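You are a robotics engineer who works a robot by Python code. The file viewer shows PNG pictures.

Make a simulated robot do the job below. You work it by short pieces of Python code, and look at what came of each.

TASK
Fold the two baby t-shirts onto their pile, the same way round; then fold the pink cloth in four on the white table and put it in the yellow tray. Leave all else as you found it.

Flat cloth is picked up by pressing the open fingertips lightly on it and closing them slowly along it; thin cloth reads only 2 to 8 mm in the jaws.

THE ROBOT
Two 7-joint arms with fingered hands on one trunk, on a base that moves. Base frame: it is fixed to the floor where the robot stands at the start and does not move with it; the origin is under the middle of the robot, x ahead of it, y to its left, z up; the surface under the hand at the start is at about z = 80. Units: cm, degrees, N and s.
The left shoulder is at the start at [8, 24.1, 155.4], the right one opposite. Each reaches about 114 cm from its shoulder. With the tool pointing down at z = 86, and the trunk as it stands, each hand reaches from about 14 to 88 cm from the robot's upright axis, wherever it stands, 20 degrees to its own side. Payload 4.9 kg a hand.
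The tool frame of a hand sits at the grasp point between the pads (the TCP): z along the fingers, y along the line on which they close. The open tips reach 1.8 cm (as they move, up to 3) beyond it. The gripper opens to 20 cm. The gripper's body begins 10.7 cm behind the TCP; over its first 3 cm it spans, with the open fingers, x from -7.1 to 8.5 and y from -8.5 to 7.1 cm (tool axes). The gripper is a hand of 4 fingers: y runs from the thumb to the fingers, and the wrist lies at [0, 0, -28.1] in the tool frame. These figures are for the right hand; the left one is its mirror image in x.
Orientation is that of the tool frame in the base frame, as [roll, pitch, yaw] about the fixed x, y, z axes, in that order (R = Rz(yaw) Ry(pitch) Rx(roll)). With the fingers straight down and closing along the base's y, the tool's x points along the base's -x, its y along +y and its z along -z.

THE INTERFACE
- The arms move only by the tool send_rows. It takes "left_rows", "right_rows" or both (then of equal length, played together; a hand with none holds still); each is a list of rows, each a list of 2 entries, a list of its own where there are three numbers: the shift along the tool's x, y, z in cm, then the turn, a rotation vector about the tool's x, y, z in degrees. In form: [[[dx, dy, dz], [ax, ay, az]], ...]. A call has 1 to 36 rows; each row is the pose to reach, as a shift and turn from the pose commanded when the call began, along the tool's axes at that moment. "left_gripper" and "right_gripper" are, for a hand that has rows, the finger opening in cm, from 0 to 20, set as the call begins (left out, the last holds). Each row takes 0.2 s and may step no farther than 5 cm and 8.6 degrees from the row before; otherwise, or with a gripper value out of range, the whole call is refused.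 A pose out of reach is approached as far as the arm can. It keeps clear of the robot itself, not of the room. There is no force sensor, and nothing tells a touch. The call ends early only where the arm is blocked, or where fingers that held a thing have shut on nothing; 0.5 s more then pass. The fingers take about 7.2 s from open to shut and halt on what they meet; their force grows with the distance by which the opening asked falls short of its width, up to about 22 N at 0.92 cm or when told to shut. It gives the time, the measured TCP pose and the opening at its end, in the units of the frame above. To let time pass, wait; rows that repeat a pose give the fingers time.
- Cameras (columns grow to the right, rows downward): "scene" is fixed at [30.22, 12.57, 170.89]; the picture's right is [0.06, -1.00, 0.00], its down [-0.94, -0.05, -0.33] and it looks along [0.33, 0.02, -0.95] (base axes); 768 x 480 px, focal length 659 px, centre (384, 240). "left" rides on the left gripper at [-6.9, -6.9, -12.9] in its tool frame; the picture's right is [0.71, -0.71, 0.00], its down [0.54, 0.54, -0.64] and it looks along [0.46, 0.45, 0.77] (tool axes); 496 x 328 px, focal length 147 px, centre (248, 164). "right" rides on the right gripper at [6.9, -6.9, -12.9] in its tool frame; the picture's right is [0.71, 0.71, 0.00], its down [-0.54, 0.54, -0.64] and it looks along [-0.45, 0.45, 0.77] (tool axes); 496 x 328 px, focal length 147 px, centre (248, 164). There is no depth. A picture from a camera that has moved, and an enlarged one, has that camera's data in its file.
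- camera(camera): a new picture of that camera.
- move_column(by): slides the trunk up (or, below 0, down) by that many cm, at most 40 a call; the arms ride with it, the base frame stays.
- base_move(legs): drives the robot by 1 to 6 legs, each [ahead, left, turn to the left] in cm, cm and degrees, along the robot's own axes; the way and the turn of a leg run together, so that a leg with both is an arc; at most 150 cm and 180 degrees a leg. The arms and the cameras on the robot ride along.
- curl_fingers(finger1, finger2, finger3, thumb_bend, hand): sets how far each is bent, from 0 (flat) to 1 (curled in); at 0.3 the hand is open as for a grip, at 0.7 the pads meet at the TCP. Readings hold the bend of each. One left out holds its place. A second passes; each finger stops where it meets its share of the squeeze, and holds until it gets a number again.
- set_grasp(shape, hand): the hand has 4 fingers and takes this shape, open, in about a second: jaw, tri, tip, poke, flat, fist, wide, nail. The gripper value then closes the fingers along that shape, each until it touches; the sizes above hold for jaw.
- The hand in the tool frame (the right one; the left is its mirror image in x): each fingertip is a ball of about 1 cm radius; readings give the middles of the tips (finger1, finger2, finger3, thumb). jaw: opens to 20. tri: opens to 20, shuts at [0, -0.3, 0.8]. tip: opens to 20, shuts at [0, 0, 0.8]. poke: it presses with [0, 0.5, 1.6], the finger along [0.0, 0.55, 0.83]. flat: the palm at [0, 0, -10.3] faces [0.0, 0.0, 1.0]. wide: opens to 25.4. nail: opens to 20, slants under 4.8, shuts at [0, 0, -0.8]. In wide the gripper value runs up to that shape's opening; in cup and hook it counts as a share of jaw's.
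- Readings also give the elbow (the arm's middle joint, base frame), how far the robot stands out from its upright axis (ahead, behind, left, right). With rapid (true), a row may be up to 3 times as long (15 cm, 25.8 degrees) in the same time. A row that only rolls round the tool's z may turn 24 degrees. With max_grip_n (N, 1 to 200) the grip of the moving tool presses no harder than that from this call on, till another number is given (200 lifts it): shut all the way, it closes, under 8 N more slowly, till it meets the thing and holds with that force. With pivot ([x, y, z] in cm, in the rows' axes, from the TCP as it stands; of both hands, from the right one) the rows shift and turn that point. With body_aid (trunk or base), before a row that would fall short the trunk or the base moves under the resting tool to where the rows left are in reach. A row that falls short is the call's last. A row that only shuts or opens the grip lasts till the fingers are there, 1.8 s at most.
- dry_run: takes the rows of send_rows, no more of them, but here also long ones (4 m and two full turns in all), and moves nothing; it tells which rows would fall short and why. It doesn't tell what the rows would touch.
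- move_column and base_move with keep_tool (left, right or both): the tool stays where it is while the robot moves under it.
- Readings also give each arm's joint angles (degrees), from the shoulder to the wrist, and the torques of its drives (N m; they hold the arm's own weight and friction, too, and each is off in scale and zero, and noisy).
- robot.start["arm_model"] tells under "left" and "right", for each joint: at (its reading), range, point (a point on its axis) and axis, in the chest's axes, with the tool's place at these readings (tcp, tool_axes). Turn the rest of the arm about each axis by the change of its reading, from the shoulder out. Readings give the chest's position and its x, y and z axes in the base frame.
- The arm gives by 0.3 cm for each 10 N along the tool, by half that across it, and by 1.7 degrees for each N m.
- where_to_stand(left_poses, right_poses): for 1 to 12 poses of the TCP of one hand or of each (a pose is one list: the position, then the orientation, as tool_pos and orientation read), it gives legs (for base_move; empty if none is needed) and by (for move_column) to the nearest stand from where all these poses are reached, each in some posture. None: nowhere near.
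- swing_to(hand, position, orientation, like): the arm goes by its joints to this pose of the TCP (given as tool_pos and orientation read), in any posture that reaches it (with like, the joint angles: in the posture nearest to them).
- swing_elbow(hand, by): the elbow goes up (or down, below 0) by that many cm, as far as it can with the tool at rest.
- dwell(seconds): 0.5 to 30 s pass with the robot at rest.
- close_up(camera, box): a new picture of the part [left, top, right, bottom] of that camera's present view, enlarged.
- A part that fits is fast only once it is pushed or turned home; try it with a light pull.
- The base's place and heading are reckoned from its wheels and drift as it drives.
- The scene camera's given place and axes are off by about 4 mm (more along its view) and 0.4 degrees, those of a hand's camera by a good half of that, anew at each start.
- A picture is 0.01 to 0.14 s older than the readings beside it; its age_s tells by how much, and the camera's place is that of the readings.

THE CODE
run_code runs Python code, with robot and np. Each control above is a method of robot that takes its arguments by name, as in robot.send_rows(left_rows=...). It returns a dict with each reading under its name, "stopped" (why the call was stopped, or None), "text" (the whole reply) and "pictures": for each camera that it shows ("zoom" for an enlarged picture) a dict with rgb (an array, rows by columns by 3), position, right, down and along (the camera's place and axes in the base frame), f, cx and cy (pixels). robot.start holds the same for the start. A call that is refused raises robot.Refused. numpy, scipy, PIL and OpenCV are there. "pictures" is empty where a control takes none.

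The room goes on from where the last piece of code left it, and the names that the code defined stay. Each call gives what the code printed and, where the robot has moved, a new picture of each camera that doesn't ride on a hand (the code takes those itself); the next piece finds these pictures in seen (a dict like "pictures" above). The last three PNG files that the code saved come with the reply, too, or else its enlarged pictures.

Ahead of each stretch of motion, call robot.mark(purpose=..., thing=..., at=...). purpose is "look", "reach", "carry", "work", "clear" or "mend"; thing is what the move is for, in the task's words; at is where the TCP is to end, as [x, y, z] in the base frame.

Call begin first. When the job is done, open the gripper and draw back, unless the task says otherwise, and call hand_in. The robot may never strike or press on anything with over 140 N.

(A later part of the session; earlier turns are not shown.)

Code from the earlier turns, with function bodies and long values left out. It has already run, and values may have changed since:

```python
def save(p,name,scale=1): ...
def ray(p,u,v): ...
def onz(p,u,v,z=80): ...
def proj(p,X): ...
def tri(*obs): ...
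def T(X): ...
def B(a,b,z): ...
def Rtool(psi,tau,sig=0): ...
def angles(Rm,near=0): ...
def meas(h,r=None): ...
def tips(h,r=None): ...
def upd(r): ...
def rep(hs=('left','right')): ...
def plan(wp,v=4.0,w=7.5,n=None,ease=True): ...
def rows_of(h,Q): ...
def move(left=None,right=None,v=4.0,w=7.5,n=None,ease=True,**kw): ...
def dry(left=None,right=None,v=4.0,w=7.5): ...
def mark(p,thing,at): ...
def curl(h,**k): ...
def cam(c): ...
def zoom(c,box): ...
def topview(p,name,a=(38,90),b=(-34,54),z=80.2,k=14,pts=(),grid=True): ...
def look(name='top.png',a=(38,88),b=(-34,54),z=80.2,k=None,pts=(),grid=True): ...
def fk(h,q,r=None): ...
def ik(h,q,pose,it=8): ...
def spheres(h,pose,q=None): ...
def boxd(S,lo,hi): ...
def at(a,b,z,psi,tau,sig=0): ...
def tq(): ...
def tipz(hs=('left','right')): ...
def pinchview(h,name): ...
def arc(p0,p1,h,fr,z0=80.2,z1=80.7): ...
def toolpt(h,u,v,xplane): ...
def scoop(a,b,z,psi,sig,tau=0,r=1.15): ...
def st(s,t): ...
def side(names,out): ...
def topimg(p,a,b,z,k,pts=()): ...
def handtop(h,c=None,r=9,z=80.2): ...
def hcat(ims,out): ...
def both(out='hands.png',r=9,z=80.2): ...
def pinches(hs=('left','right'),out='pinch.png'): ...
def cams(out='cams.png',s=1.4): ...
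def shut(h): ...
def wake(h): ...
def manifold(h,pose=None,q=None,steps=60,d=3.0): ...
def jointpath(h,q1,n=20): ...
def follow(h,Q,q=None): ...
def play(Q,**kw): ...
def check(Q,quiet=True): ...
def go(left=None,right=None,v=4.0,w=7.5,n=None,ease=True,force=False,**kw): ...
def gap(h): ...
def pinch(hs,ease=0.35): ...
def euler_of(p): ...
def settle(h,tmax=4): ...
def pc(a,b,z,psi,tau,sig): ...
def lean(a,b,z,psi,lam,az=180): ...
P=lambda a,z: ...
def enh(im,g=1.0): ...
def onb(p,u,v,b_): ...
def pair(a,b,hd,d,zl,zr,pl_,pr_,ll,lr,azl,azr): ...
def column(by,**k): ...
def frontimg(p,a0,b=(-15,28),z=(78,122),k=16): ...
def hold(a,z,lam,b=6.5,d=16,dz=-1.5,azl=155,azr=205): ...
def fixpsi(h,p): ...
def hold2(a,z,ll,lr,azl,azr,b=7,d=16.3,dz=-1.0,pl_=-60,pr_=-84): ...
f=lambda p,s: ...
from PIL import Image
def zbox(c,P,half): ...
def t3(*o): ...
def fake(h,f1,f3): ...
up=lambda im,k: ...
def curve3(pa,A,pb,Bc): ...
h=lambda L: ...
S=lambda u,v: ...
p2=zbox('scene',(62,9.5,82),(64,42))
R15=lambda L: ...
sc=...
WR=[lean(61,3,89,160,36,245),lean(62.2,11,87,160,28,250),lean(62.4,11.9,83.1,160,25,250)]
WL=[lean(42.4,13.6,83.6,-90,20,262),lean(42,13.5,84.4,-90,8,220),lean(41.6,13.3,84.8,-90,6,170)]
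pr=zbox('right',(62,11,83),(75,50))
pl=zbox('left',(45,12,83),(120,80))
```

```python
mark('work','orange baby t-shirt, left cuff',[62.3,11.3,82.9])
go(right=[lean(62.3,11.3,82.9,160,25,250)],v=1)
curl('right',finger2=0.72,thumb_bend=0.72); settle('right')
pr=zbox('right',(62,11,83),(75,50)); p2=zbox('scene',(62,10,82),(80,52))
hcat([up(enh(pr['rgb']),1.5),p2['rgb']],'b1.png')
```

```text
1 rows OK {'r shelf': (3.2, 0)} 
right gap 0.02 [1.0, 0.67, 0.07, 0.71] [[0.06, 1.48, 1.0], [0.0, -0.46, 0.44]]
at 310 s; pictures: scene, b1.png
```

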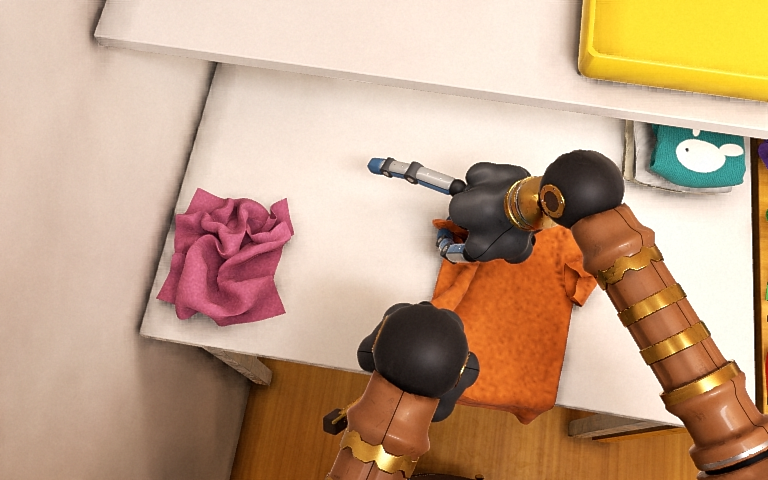

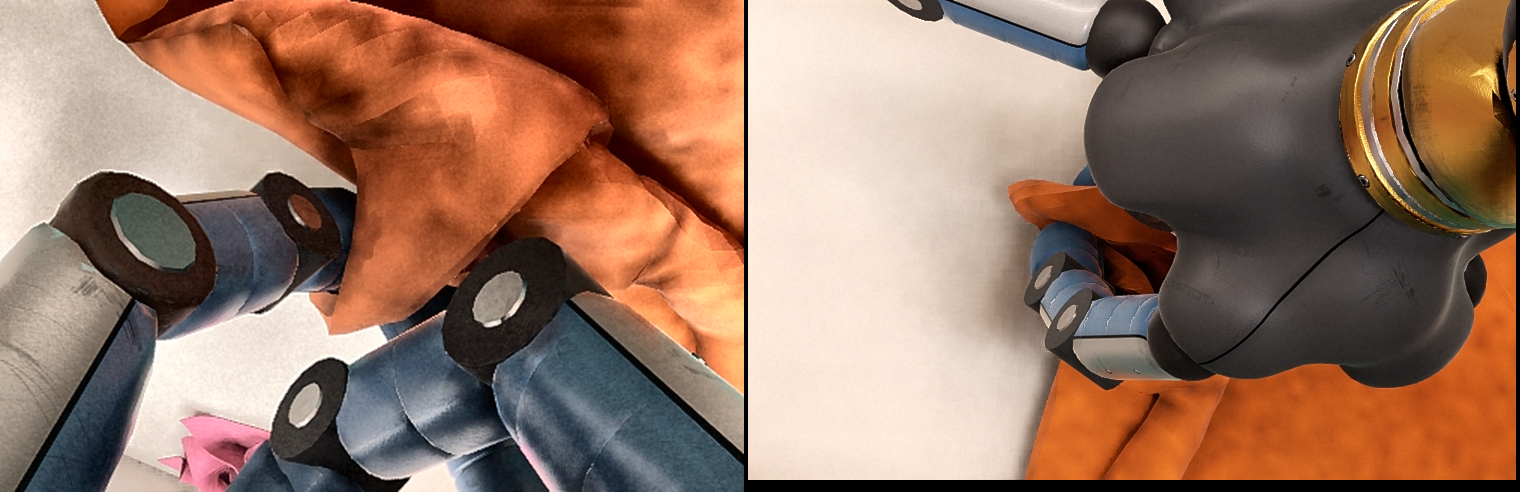

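```python
mark('work','orange baby t-shirt, stretch the left flap',[63,15,89])
go(right=[lean(62.5,14,86,160,28,250),lean(63,16,88.5,160,36,248)],left=[lean(40.8,13.6,85,-90,7,160),lean(39.8,14,85.2,-90,8,150)],v=1.5,w=6)
print(gap('left'),gap('right'))
pr=cam('right'); p=look('t.png',a=(34,76),b=(-14,28)); pl=cam('left')
hcat([np.array(Image.open('t.png').convert('RGB')),up(np.vstack([enh(pr['rgb']),enh(pl['rgb'])]),1.6)],'b1.png')
```

```text
7 rows OK {'r shelf': (3.1, 1)} 
-0.007765074093921243 0.1604860564234194
at 312 s; pictures: scene, t.png, b1.png
```

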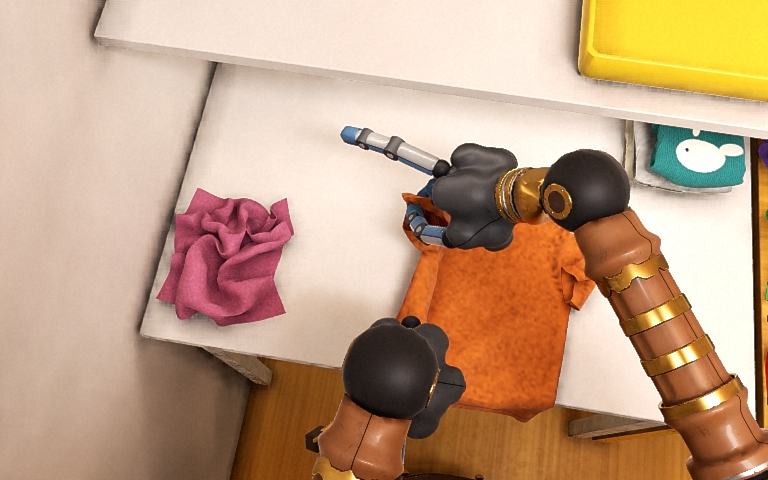

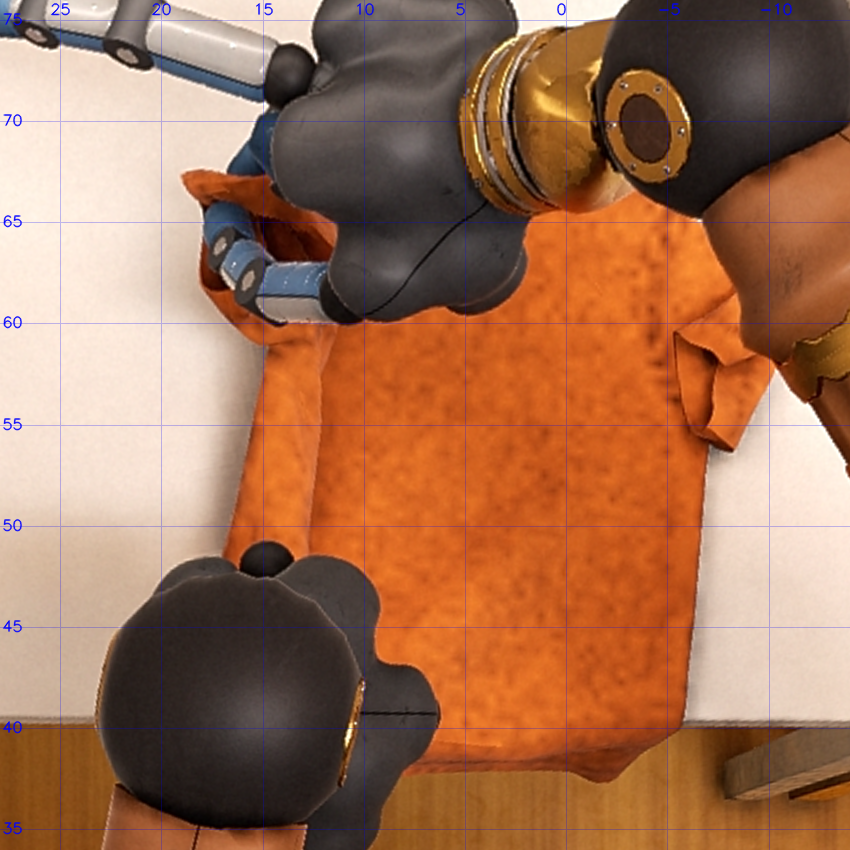

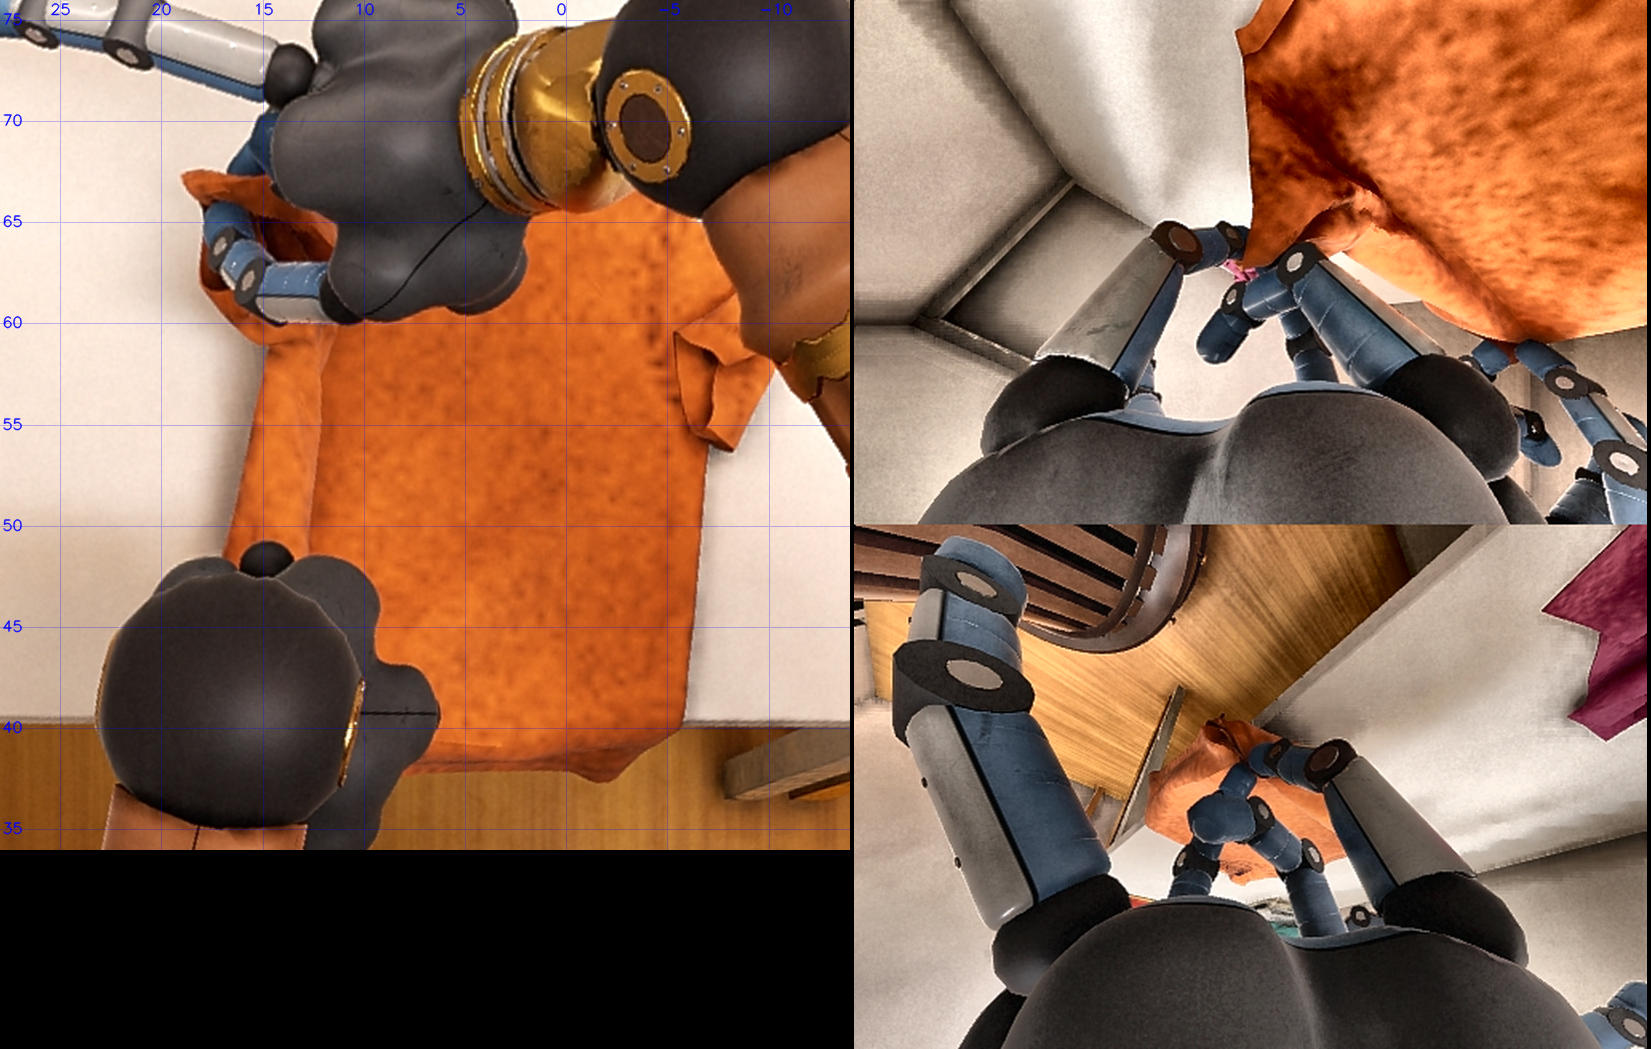

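```python
mark('work','orange baby t-shirt, stretch the left flap',[64.6,13,90.3])
go(right=[lean(64.6,13.5,90.3,160,42,246)],left=[lean(38.4,13,85,-90,8,170)],v=1.2,w=6)
print(gap('left'),gap('right'))
pr=cam('right'); p=look('t.png',a=(34,76),b=(-14,28)); pl=zbox('left',(42,12,84),(100,66))
hcat([np.array(Image.open('t.png').convert('RGB')),up(np.vstack([enh(pr['rgb']),enh(pl['rgb'])]),1.6)],'b1.png')
```

```text
5 rows OK {} 
-0.007765074093921243 0.1604860564234203
at 314 s; pictures: scene, t.png, b1.png
```

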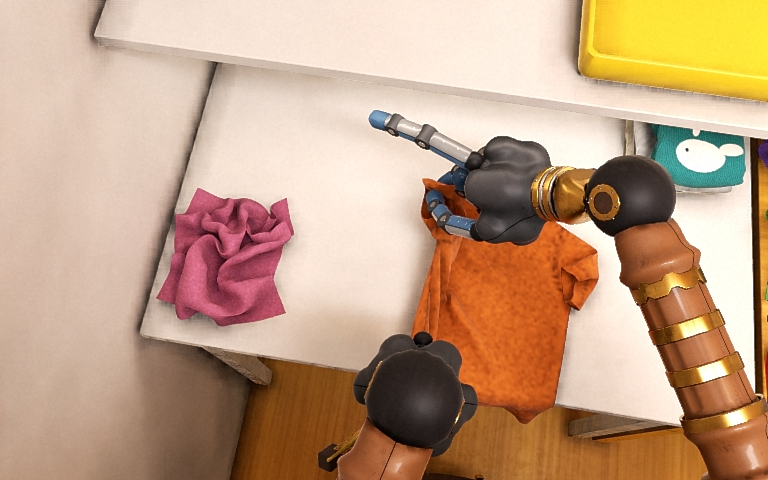

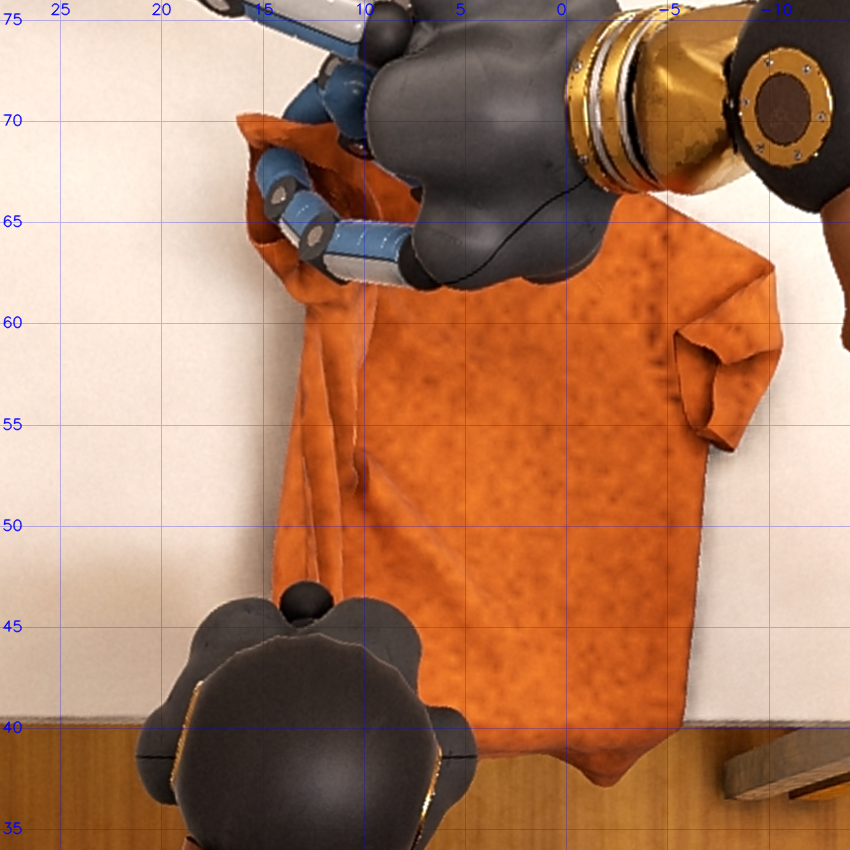

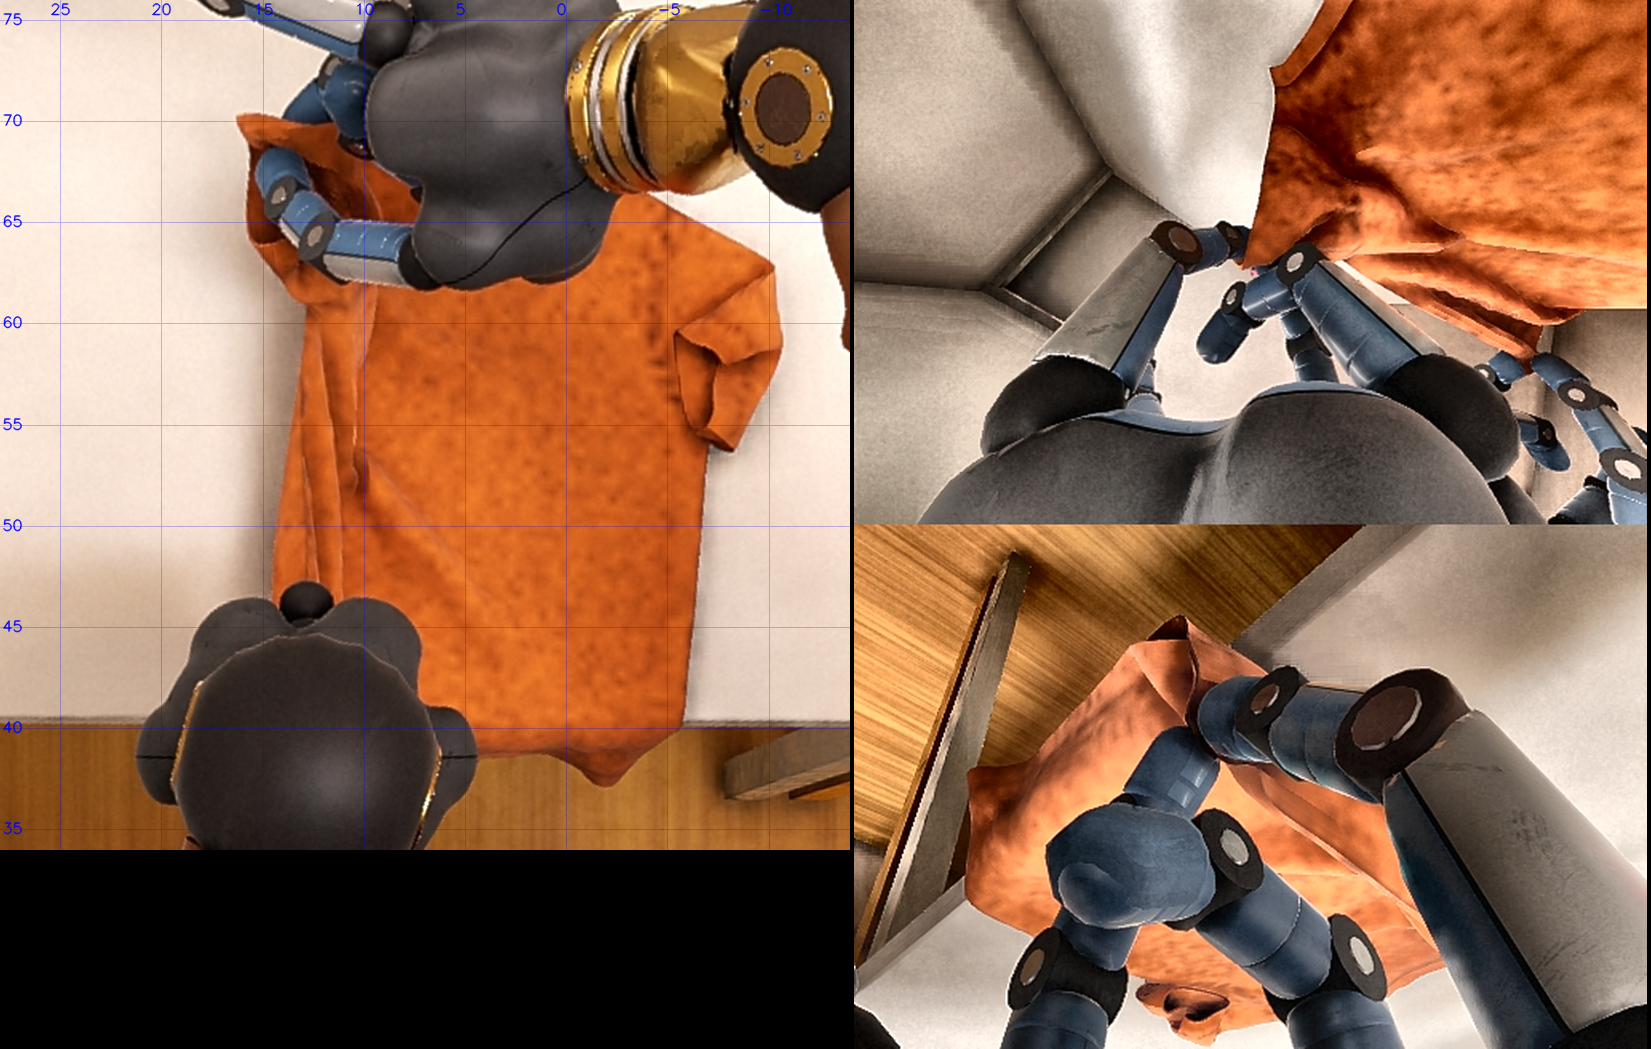

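```python
mark('work','orange baby t-shirt, fold left side in',[64.8,5.2,83.3])
WR=[lean(64.9,11.5,88,160,45,246),lean(65,8.2,85.8,160,48,246),lean(65,5.2,83.3,160,50,246)]
WL=[lean(38.2,12,84.6,-90,12,220),lean(38.1,10.3,83.7,-90,21,255),lean(38.1,8.7,82.4,-90,30,266)]
go(left=WL,right=WR,v=1.5,w=5)
print(gap('left'),gap('right'))
pr=cam('right'); p=look('t.png',a=(34,76),b=(-14,28)); pl=zbox('left',(42,10,82),(100,66))
hcat([np.array(Image.open('t.png').convert('RGB')),up(np.vstack([enh(pr['rgb']),enh(pl['rgb'])]),1.6)],'b1.png')
```

```text
10 rows OK {'l lim': (5.6, 9)} 
-0.007765074093919244 0.1604860564234123
at 316 s; pictures: scene, t.png, b1.png
```

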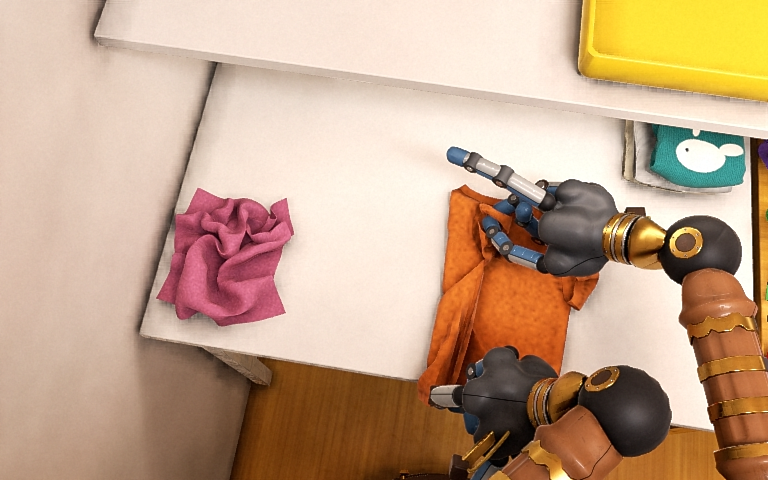

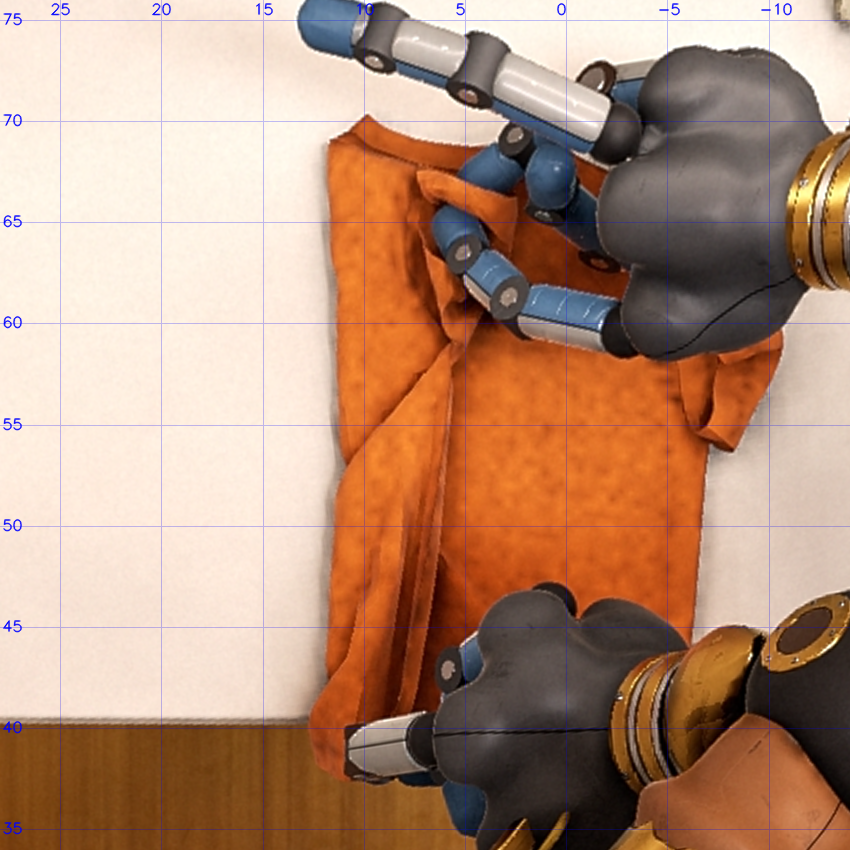

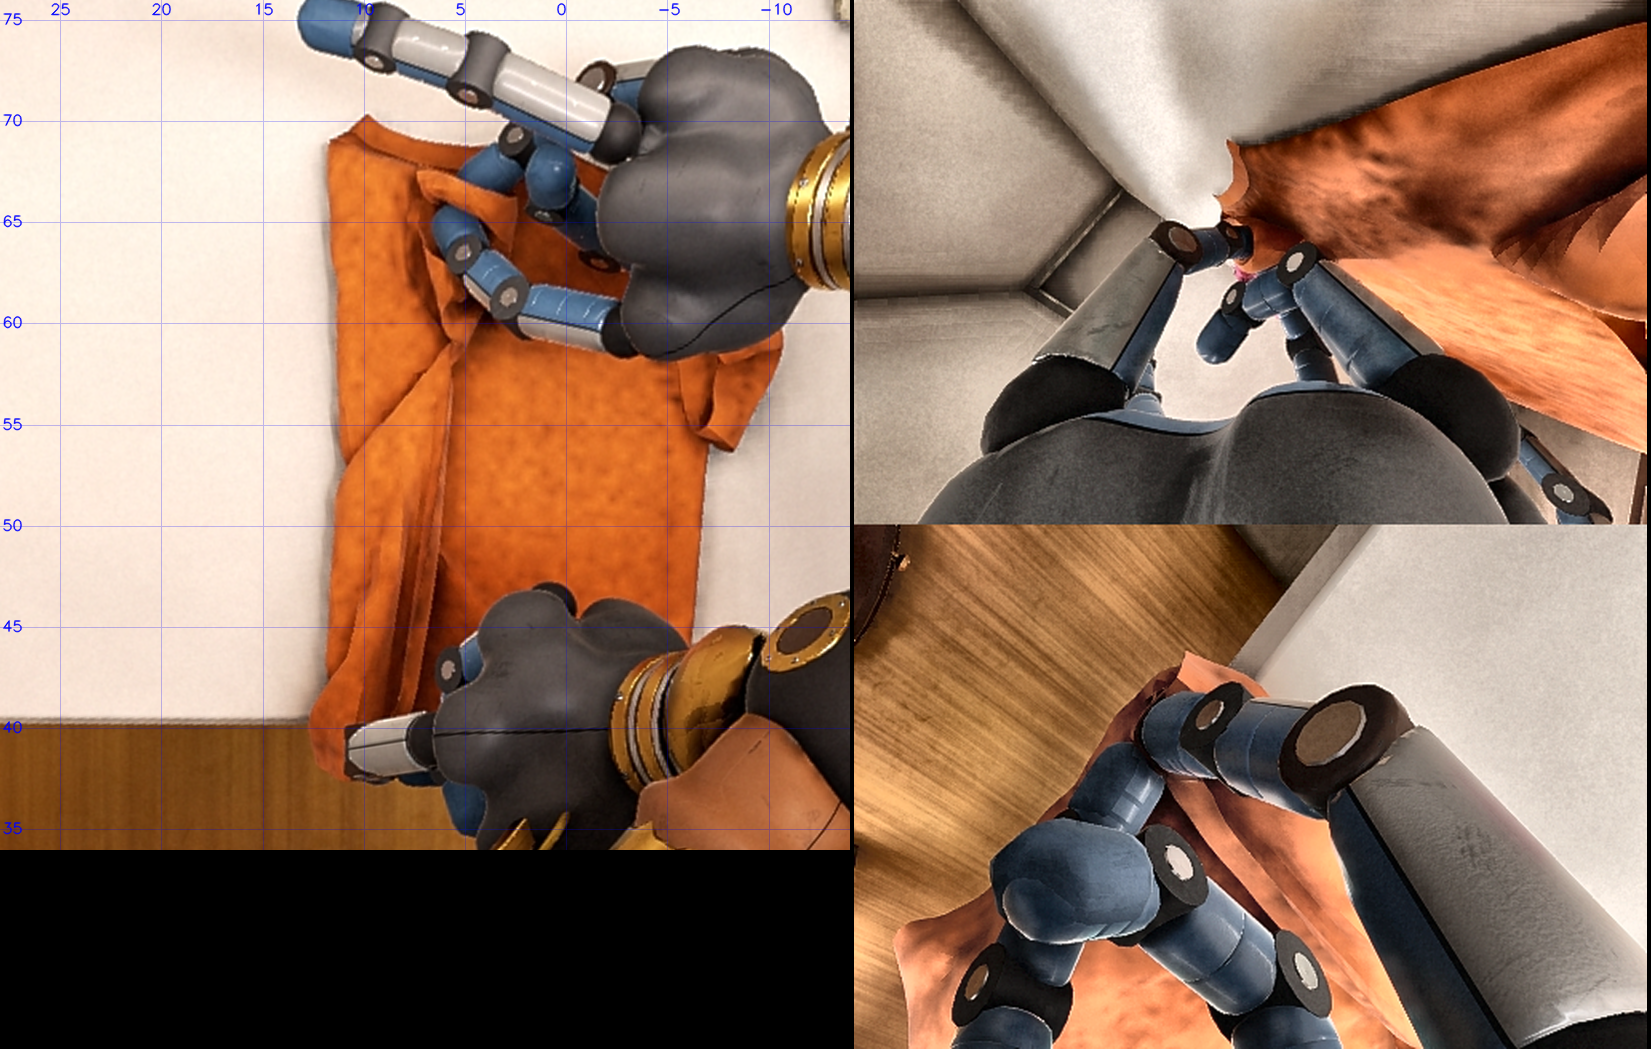

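```python
p2=zbox('scene',(52,9,82),(110,110)); hcat([up(enh(p2['rgb']),2)],'b1.png')
pl=zbox('left',(48,8,82),(48,32)); hcat([up(enh(pl['rgb']),2)],'b2.png')
```

```text
at 316 s; pictures: b1.png, b2.png
```

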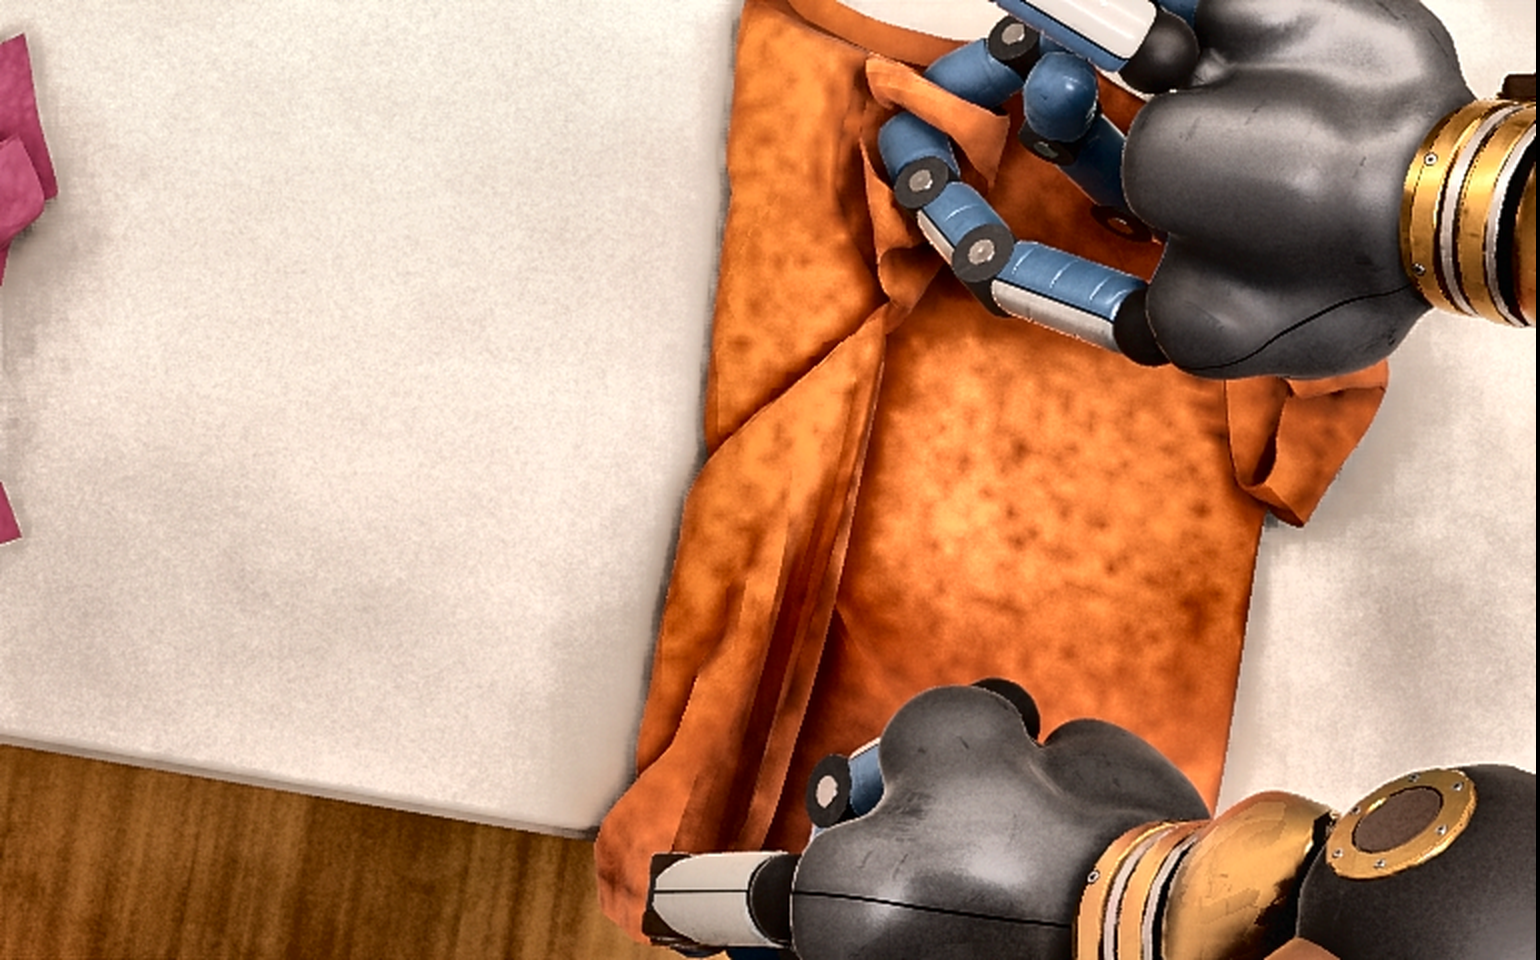

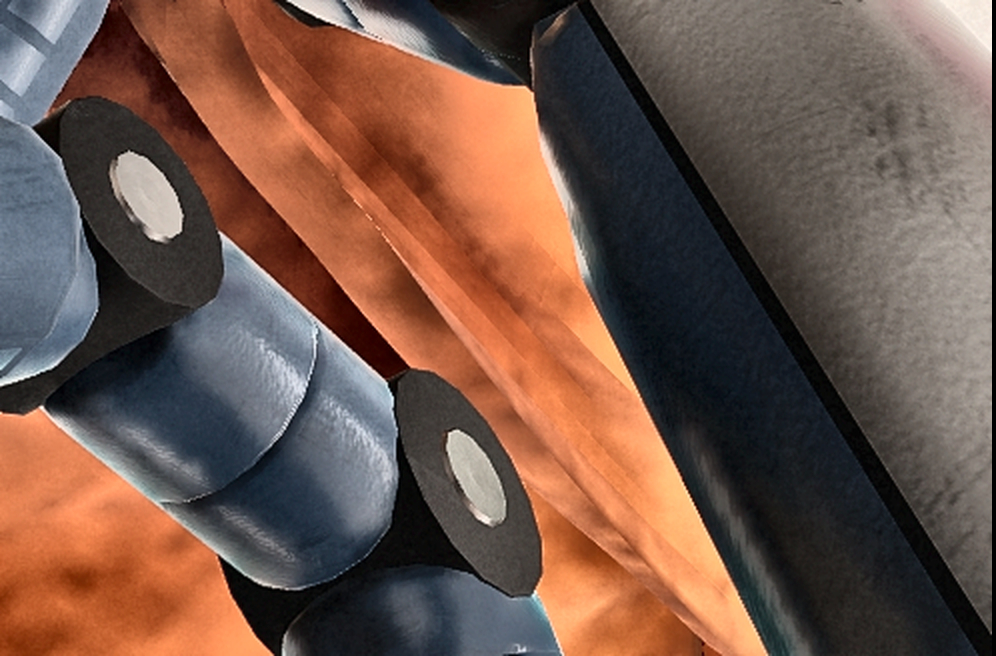

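View /workdir/runs/start0/b1.png

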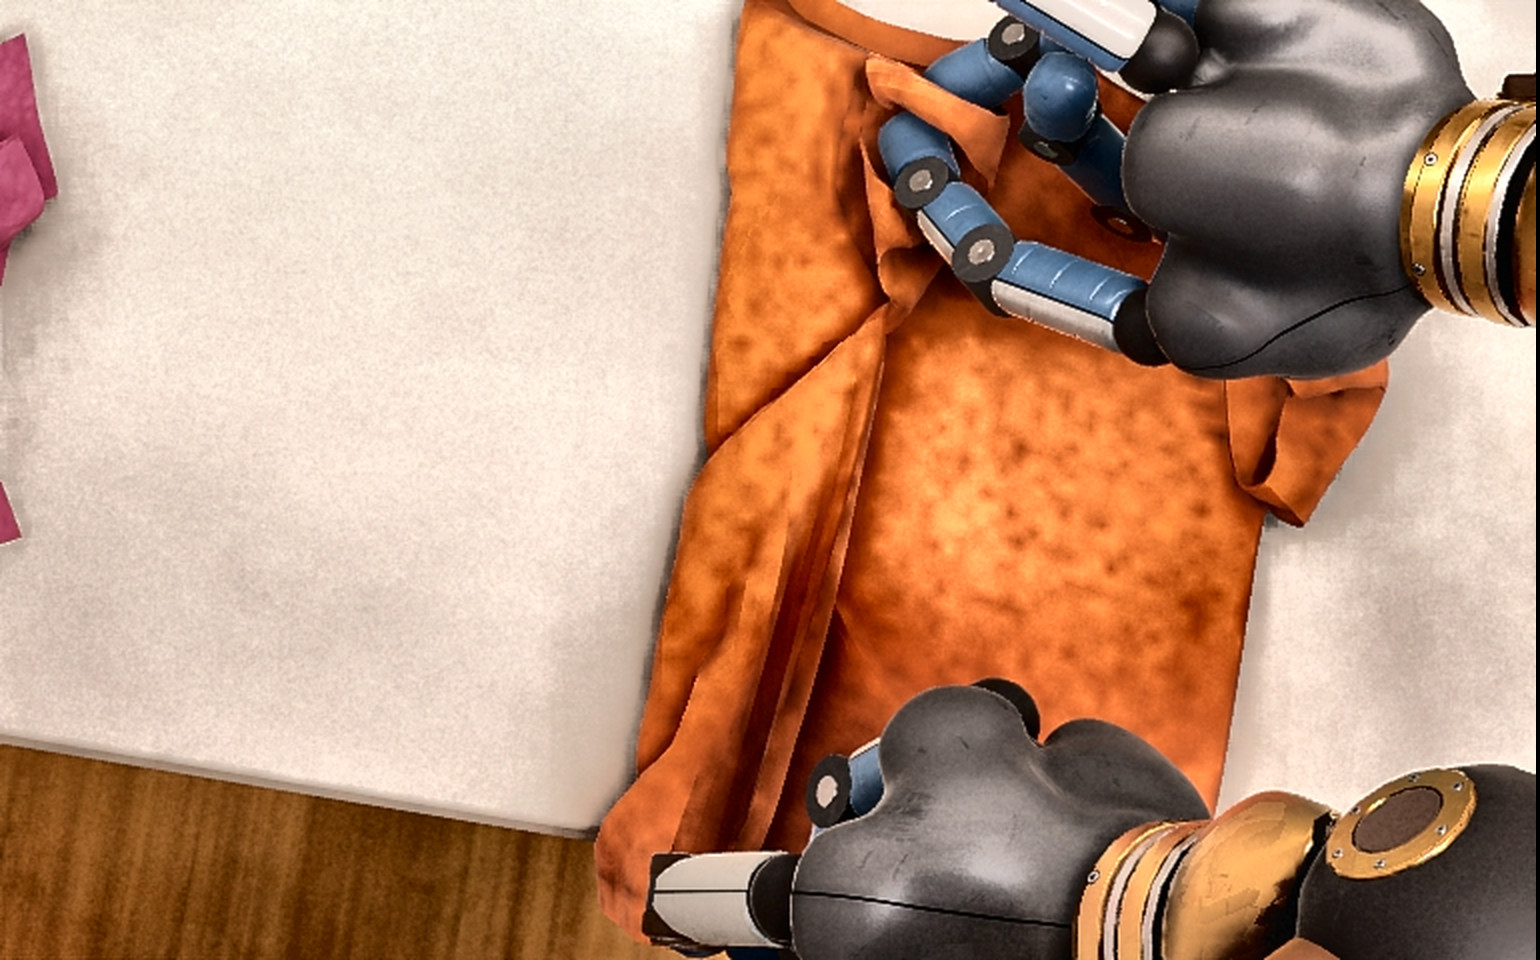

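```python
mark('work','orange baby t-shirt, lay left flap down',[63.8,4.2,82.6])
go(right=[lean(63.8,4.2,82.6,160,50,246)],left=[lean(38.2,7.6,81.9,-90,32,264)],v=1.0,w=5)
mark('clear','orange baby t-shirt, left flap',[59,-8,90])
curl('left',thumb_bend=0.6); curl('right',finger2=0.6,thumb_bend=0.6)
go(right=[lean(63.5,1.5,83.3,160,50,246),lean(62.5,-2.5,86,160,48,245),lean(58,-12,91,163,42,235)],
   left=[lean(36.8,5.8,82,-90,31,264),lean(35.5,4.5,84.5,-90,24,250),lean(38,8,91,-85,18,190)],v=2.0,w=6)
pr=cam('right'); p=look('t.png',a=(34,76),b=(-14,28)); pl=cam('left')
hcat([np.array(Image.open('t.png').convert('RGB')),up(np.vstack([enh(pr['rgb']),enh(pl['rgb'])]),1.6)],'b1.png')
```

```text
4 rows OK {'l lim': (5.4, 3), 'r lim': (4.9, 3), 'arms': (2.4, 3)} 
12 rows OK {'l lim': (4.6, 1), 'r ik': (-0.2, 9), 'r lim': (0.0, 8), 'arms': (2.1, 1)}
at 323 s; pictures: scene, t.png, b1.png
```

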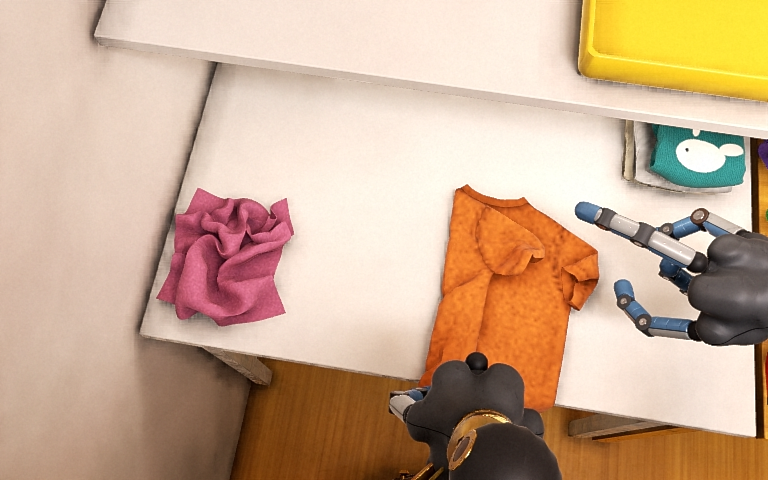

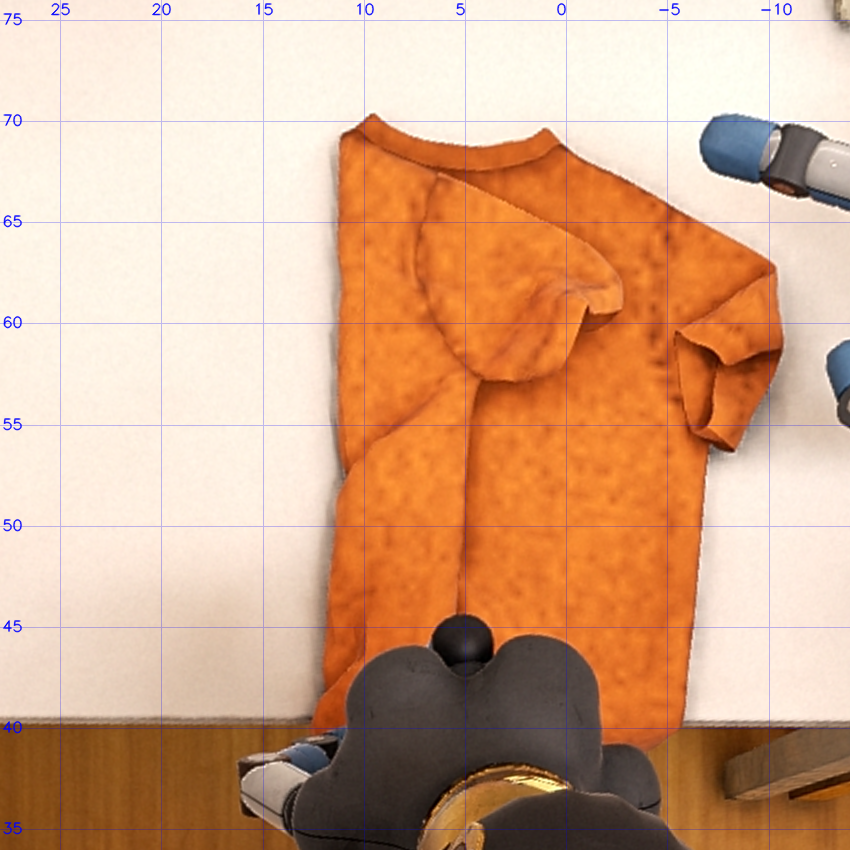

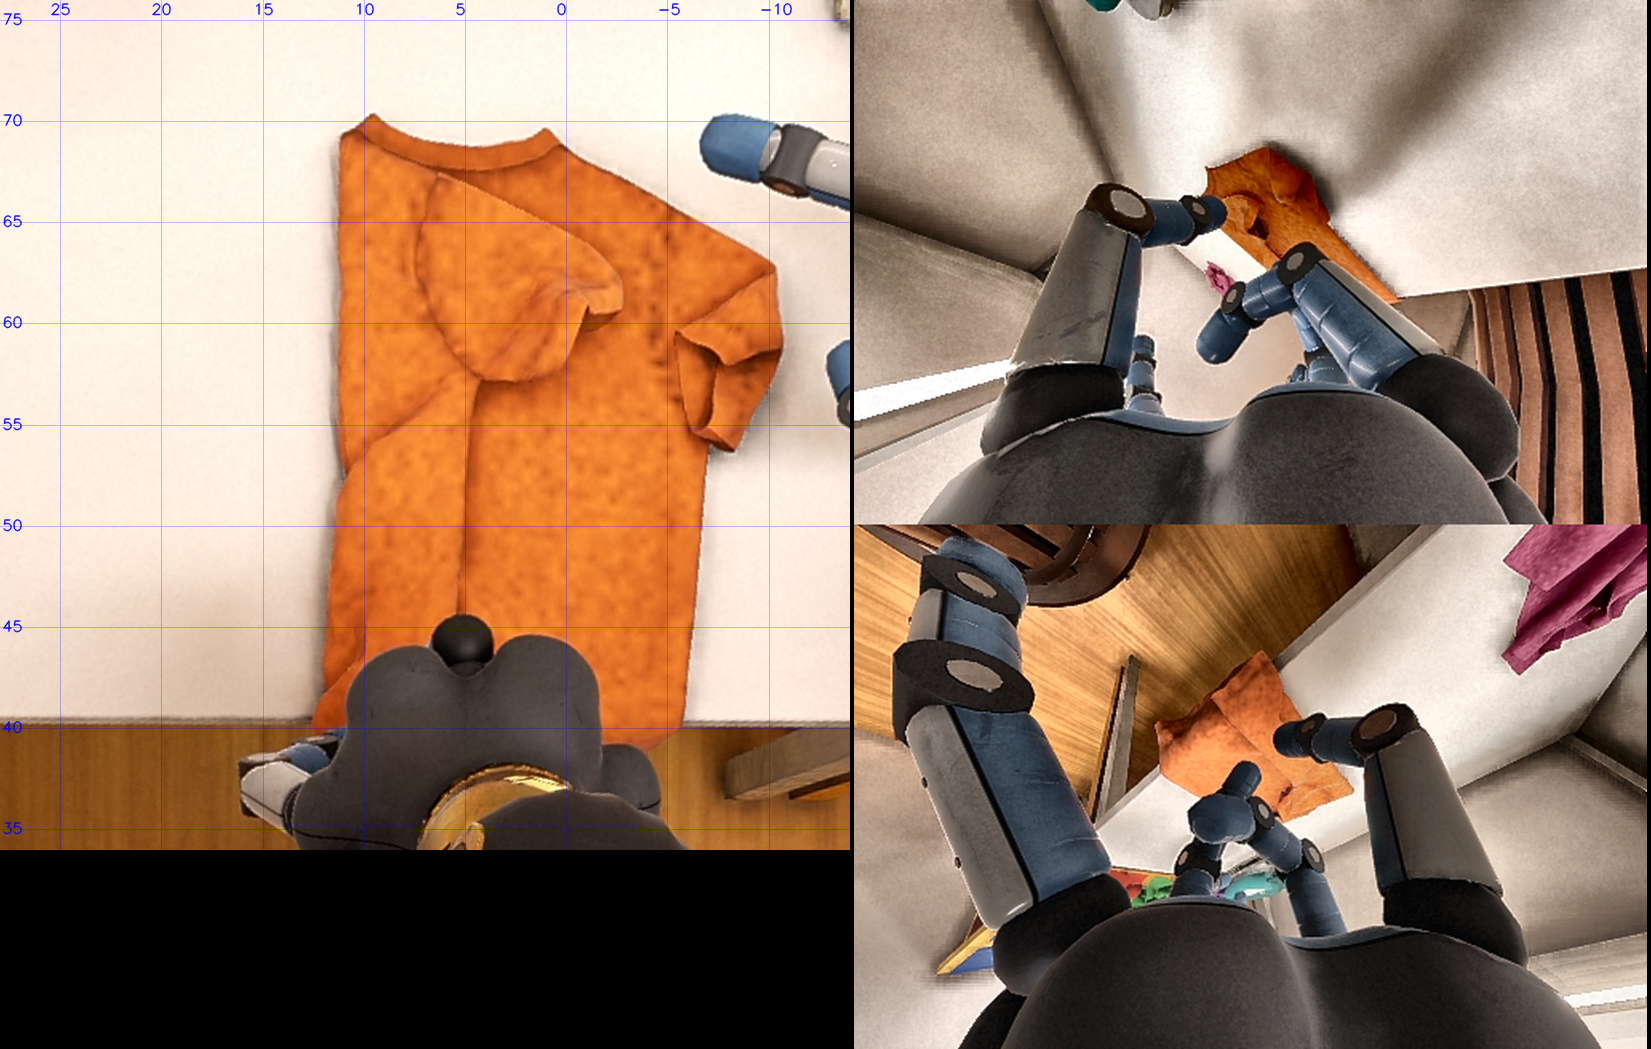

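```python
pr=zbox('right',(58,-8,81.5),(42,28)); p2=zbox('scene',(58,-8,81.5),(64,42)); pl=zbox('left',(58,-8,81.5),(42,28))
hcat([up(enh(pr['rgb']),1.5),enh(p2['rgb']),up(enh(pl['rgb']),1.5)],'c1.png')
pl2=zbox('left',(38,0,79),(60,40)); hcat([up(enh(pl2['rgb']),2)],'c2.png')
```

```text
at 323 s; pictures: c2.png
```

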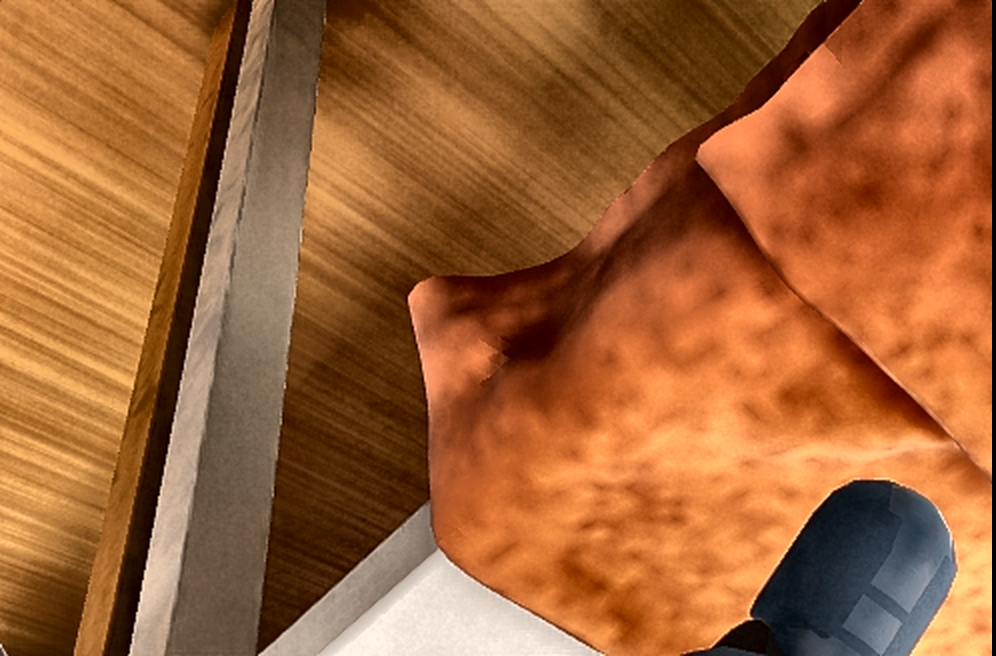

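View /workdir/runs/start0/c1.png

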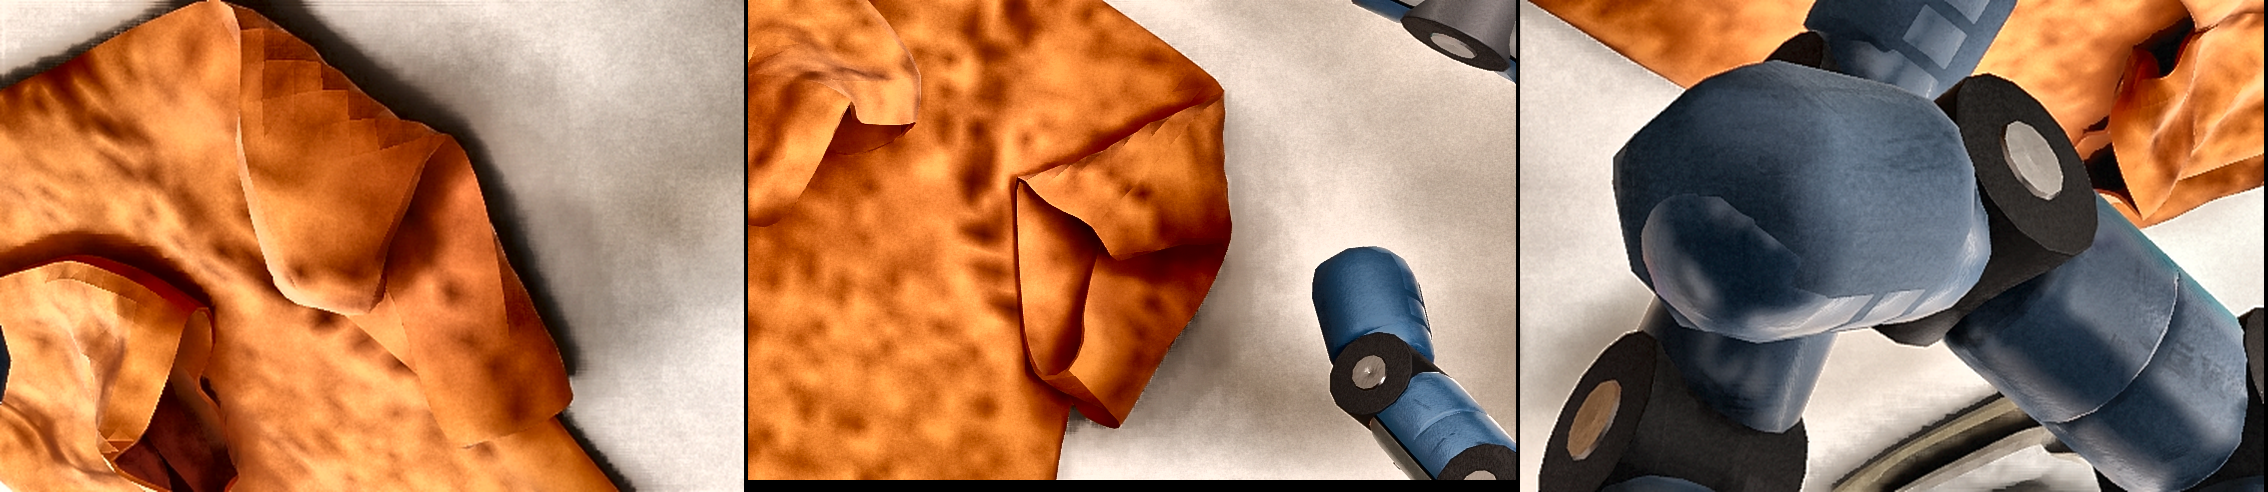

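```python
for n,(a_,b_) in {'top corner':((283,295),(1018,180)),'peak':((372,312),(1110,257)),'fold top':((235,5),(1222,92)),'fold mid':((445,135),(1230,225)),'fold low':((571,402),(1117,427)),'low corner':((455,447),(1040,373))}.items():
    print(n,t3((pr,a_[0]/1.5,a_[1]/1.5),(p2,b_[0]-748,b_[1])))
print('left cuff tip',t3((pr,210/1.5,312/1.5),(p2,916-748,122)))
for z in (77,78,79,80): print(z,T(onz(pl2,410/2,292/2,z)).round(1),T(onz(pl2,437/2,545/2,z)).round(1))
```

```text
top corner (array([59. , -5.1, 81.5]), [[-4.9, -2.0], [0.2, 6.9]])
peak (array([57.4, -7.3, 82. ]), [[-1.2, -0.5], [0.1, 1.7]])
fold top (array([ 62.5, -10. ,  81.3]), [[4.1, 1.8], [0.3, -4.3]])
fold mid (array([ 58.7, -10.5,  81. ]), [[-10.9, -4.1], [1.3, 12.1]])
fold low (array([53.4, -8. , 81. ]), [[-1.1, -0.4], [0.3, 1.6]])
low corner (array([54.3, -5.8, 81.9]), [[-0.2, -0.1], [-0.0, 0.6]])
left cuff tip (array([60.2, -2.5, 81.2]), [[-6.4, -2.6], [-0.1, 9.6]])
77 [36.8 -1.5 77. ] [42.1 -8.1 77. ]
78 [36.4 -0.9 78. ] [41.5 -7.2 78. ]
79 [36.  -0.3 79. ] [40.9 -6.4 79. ]
80 [35.6  0.3 80. ] [40.3 -5.5 80. ]
at 323 s; pictures: none, as the robot has not moved
```

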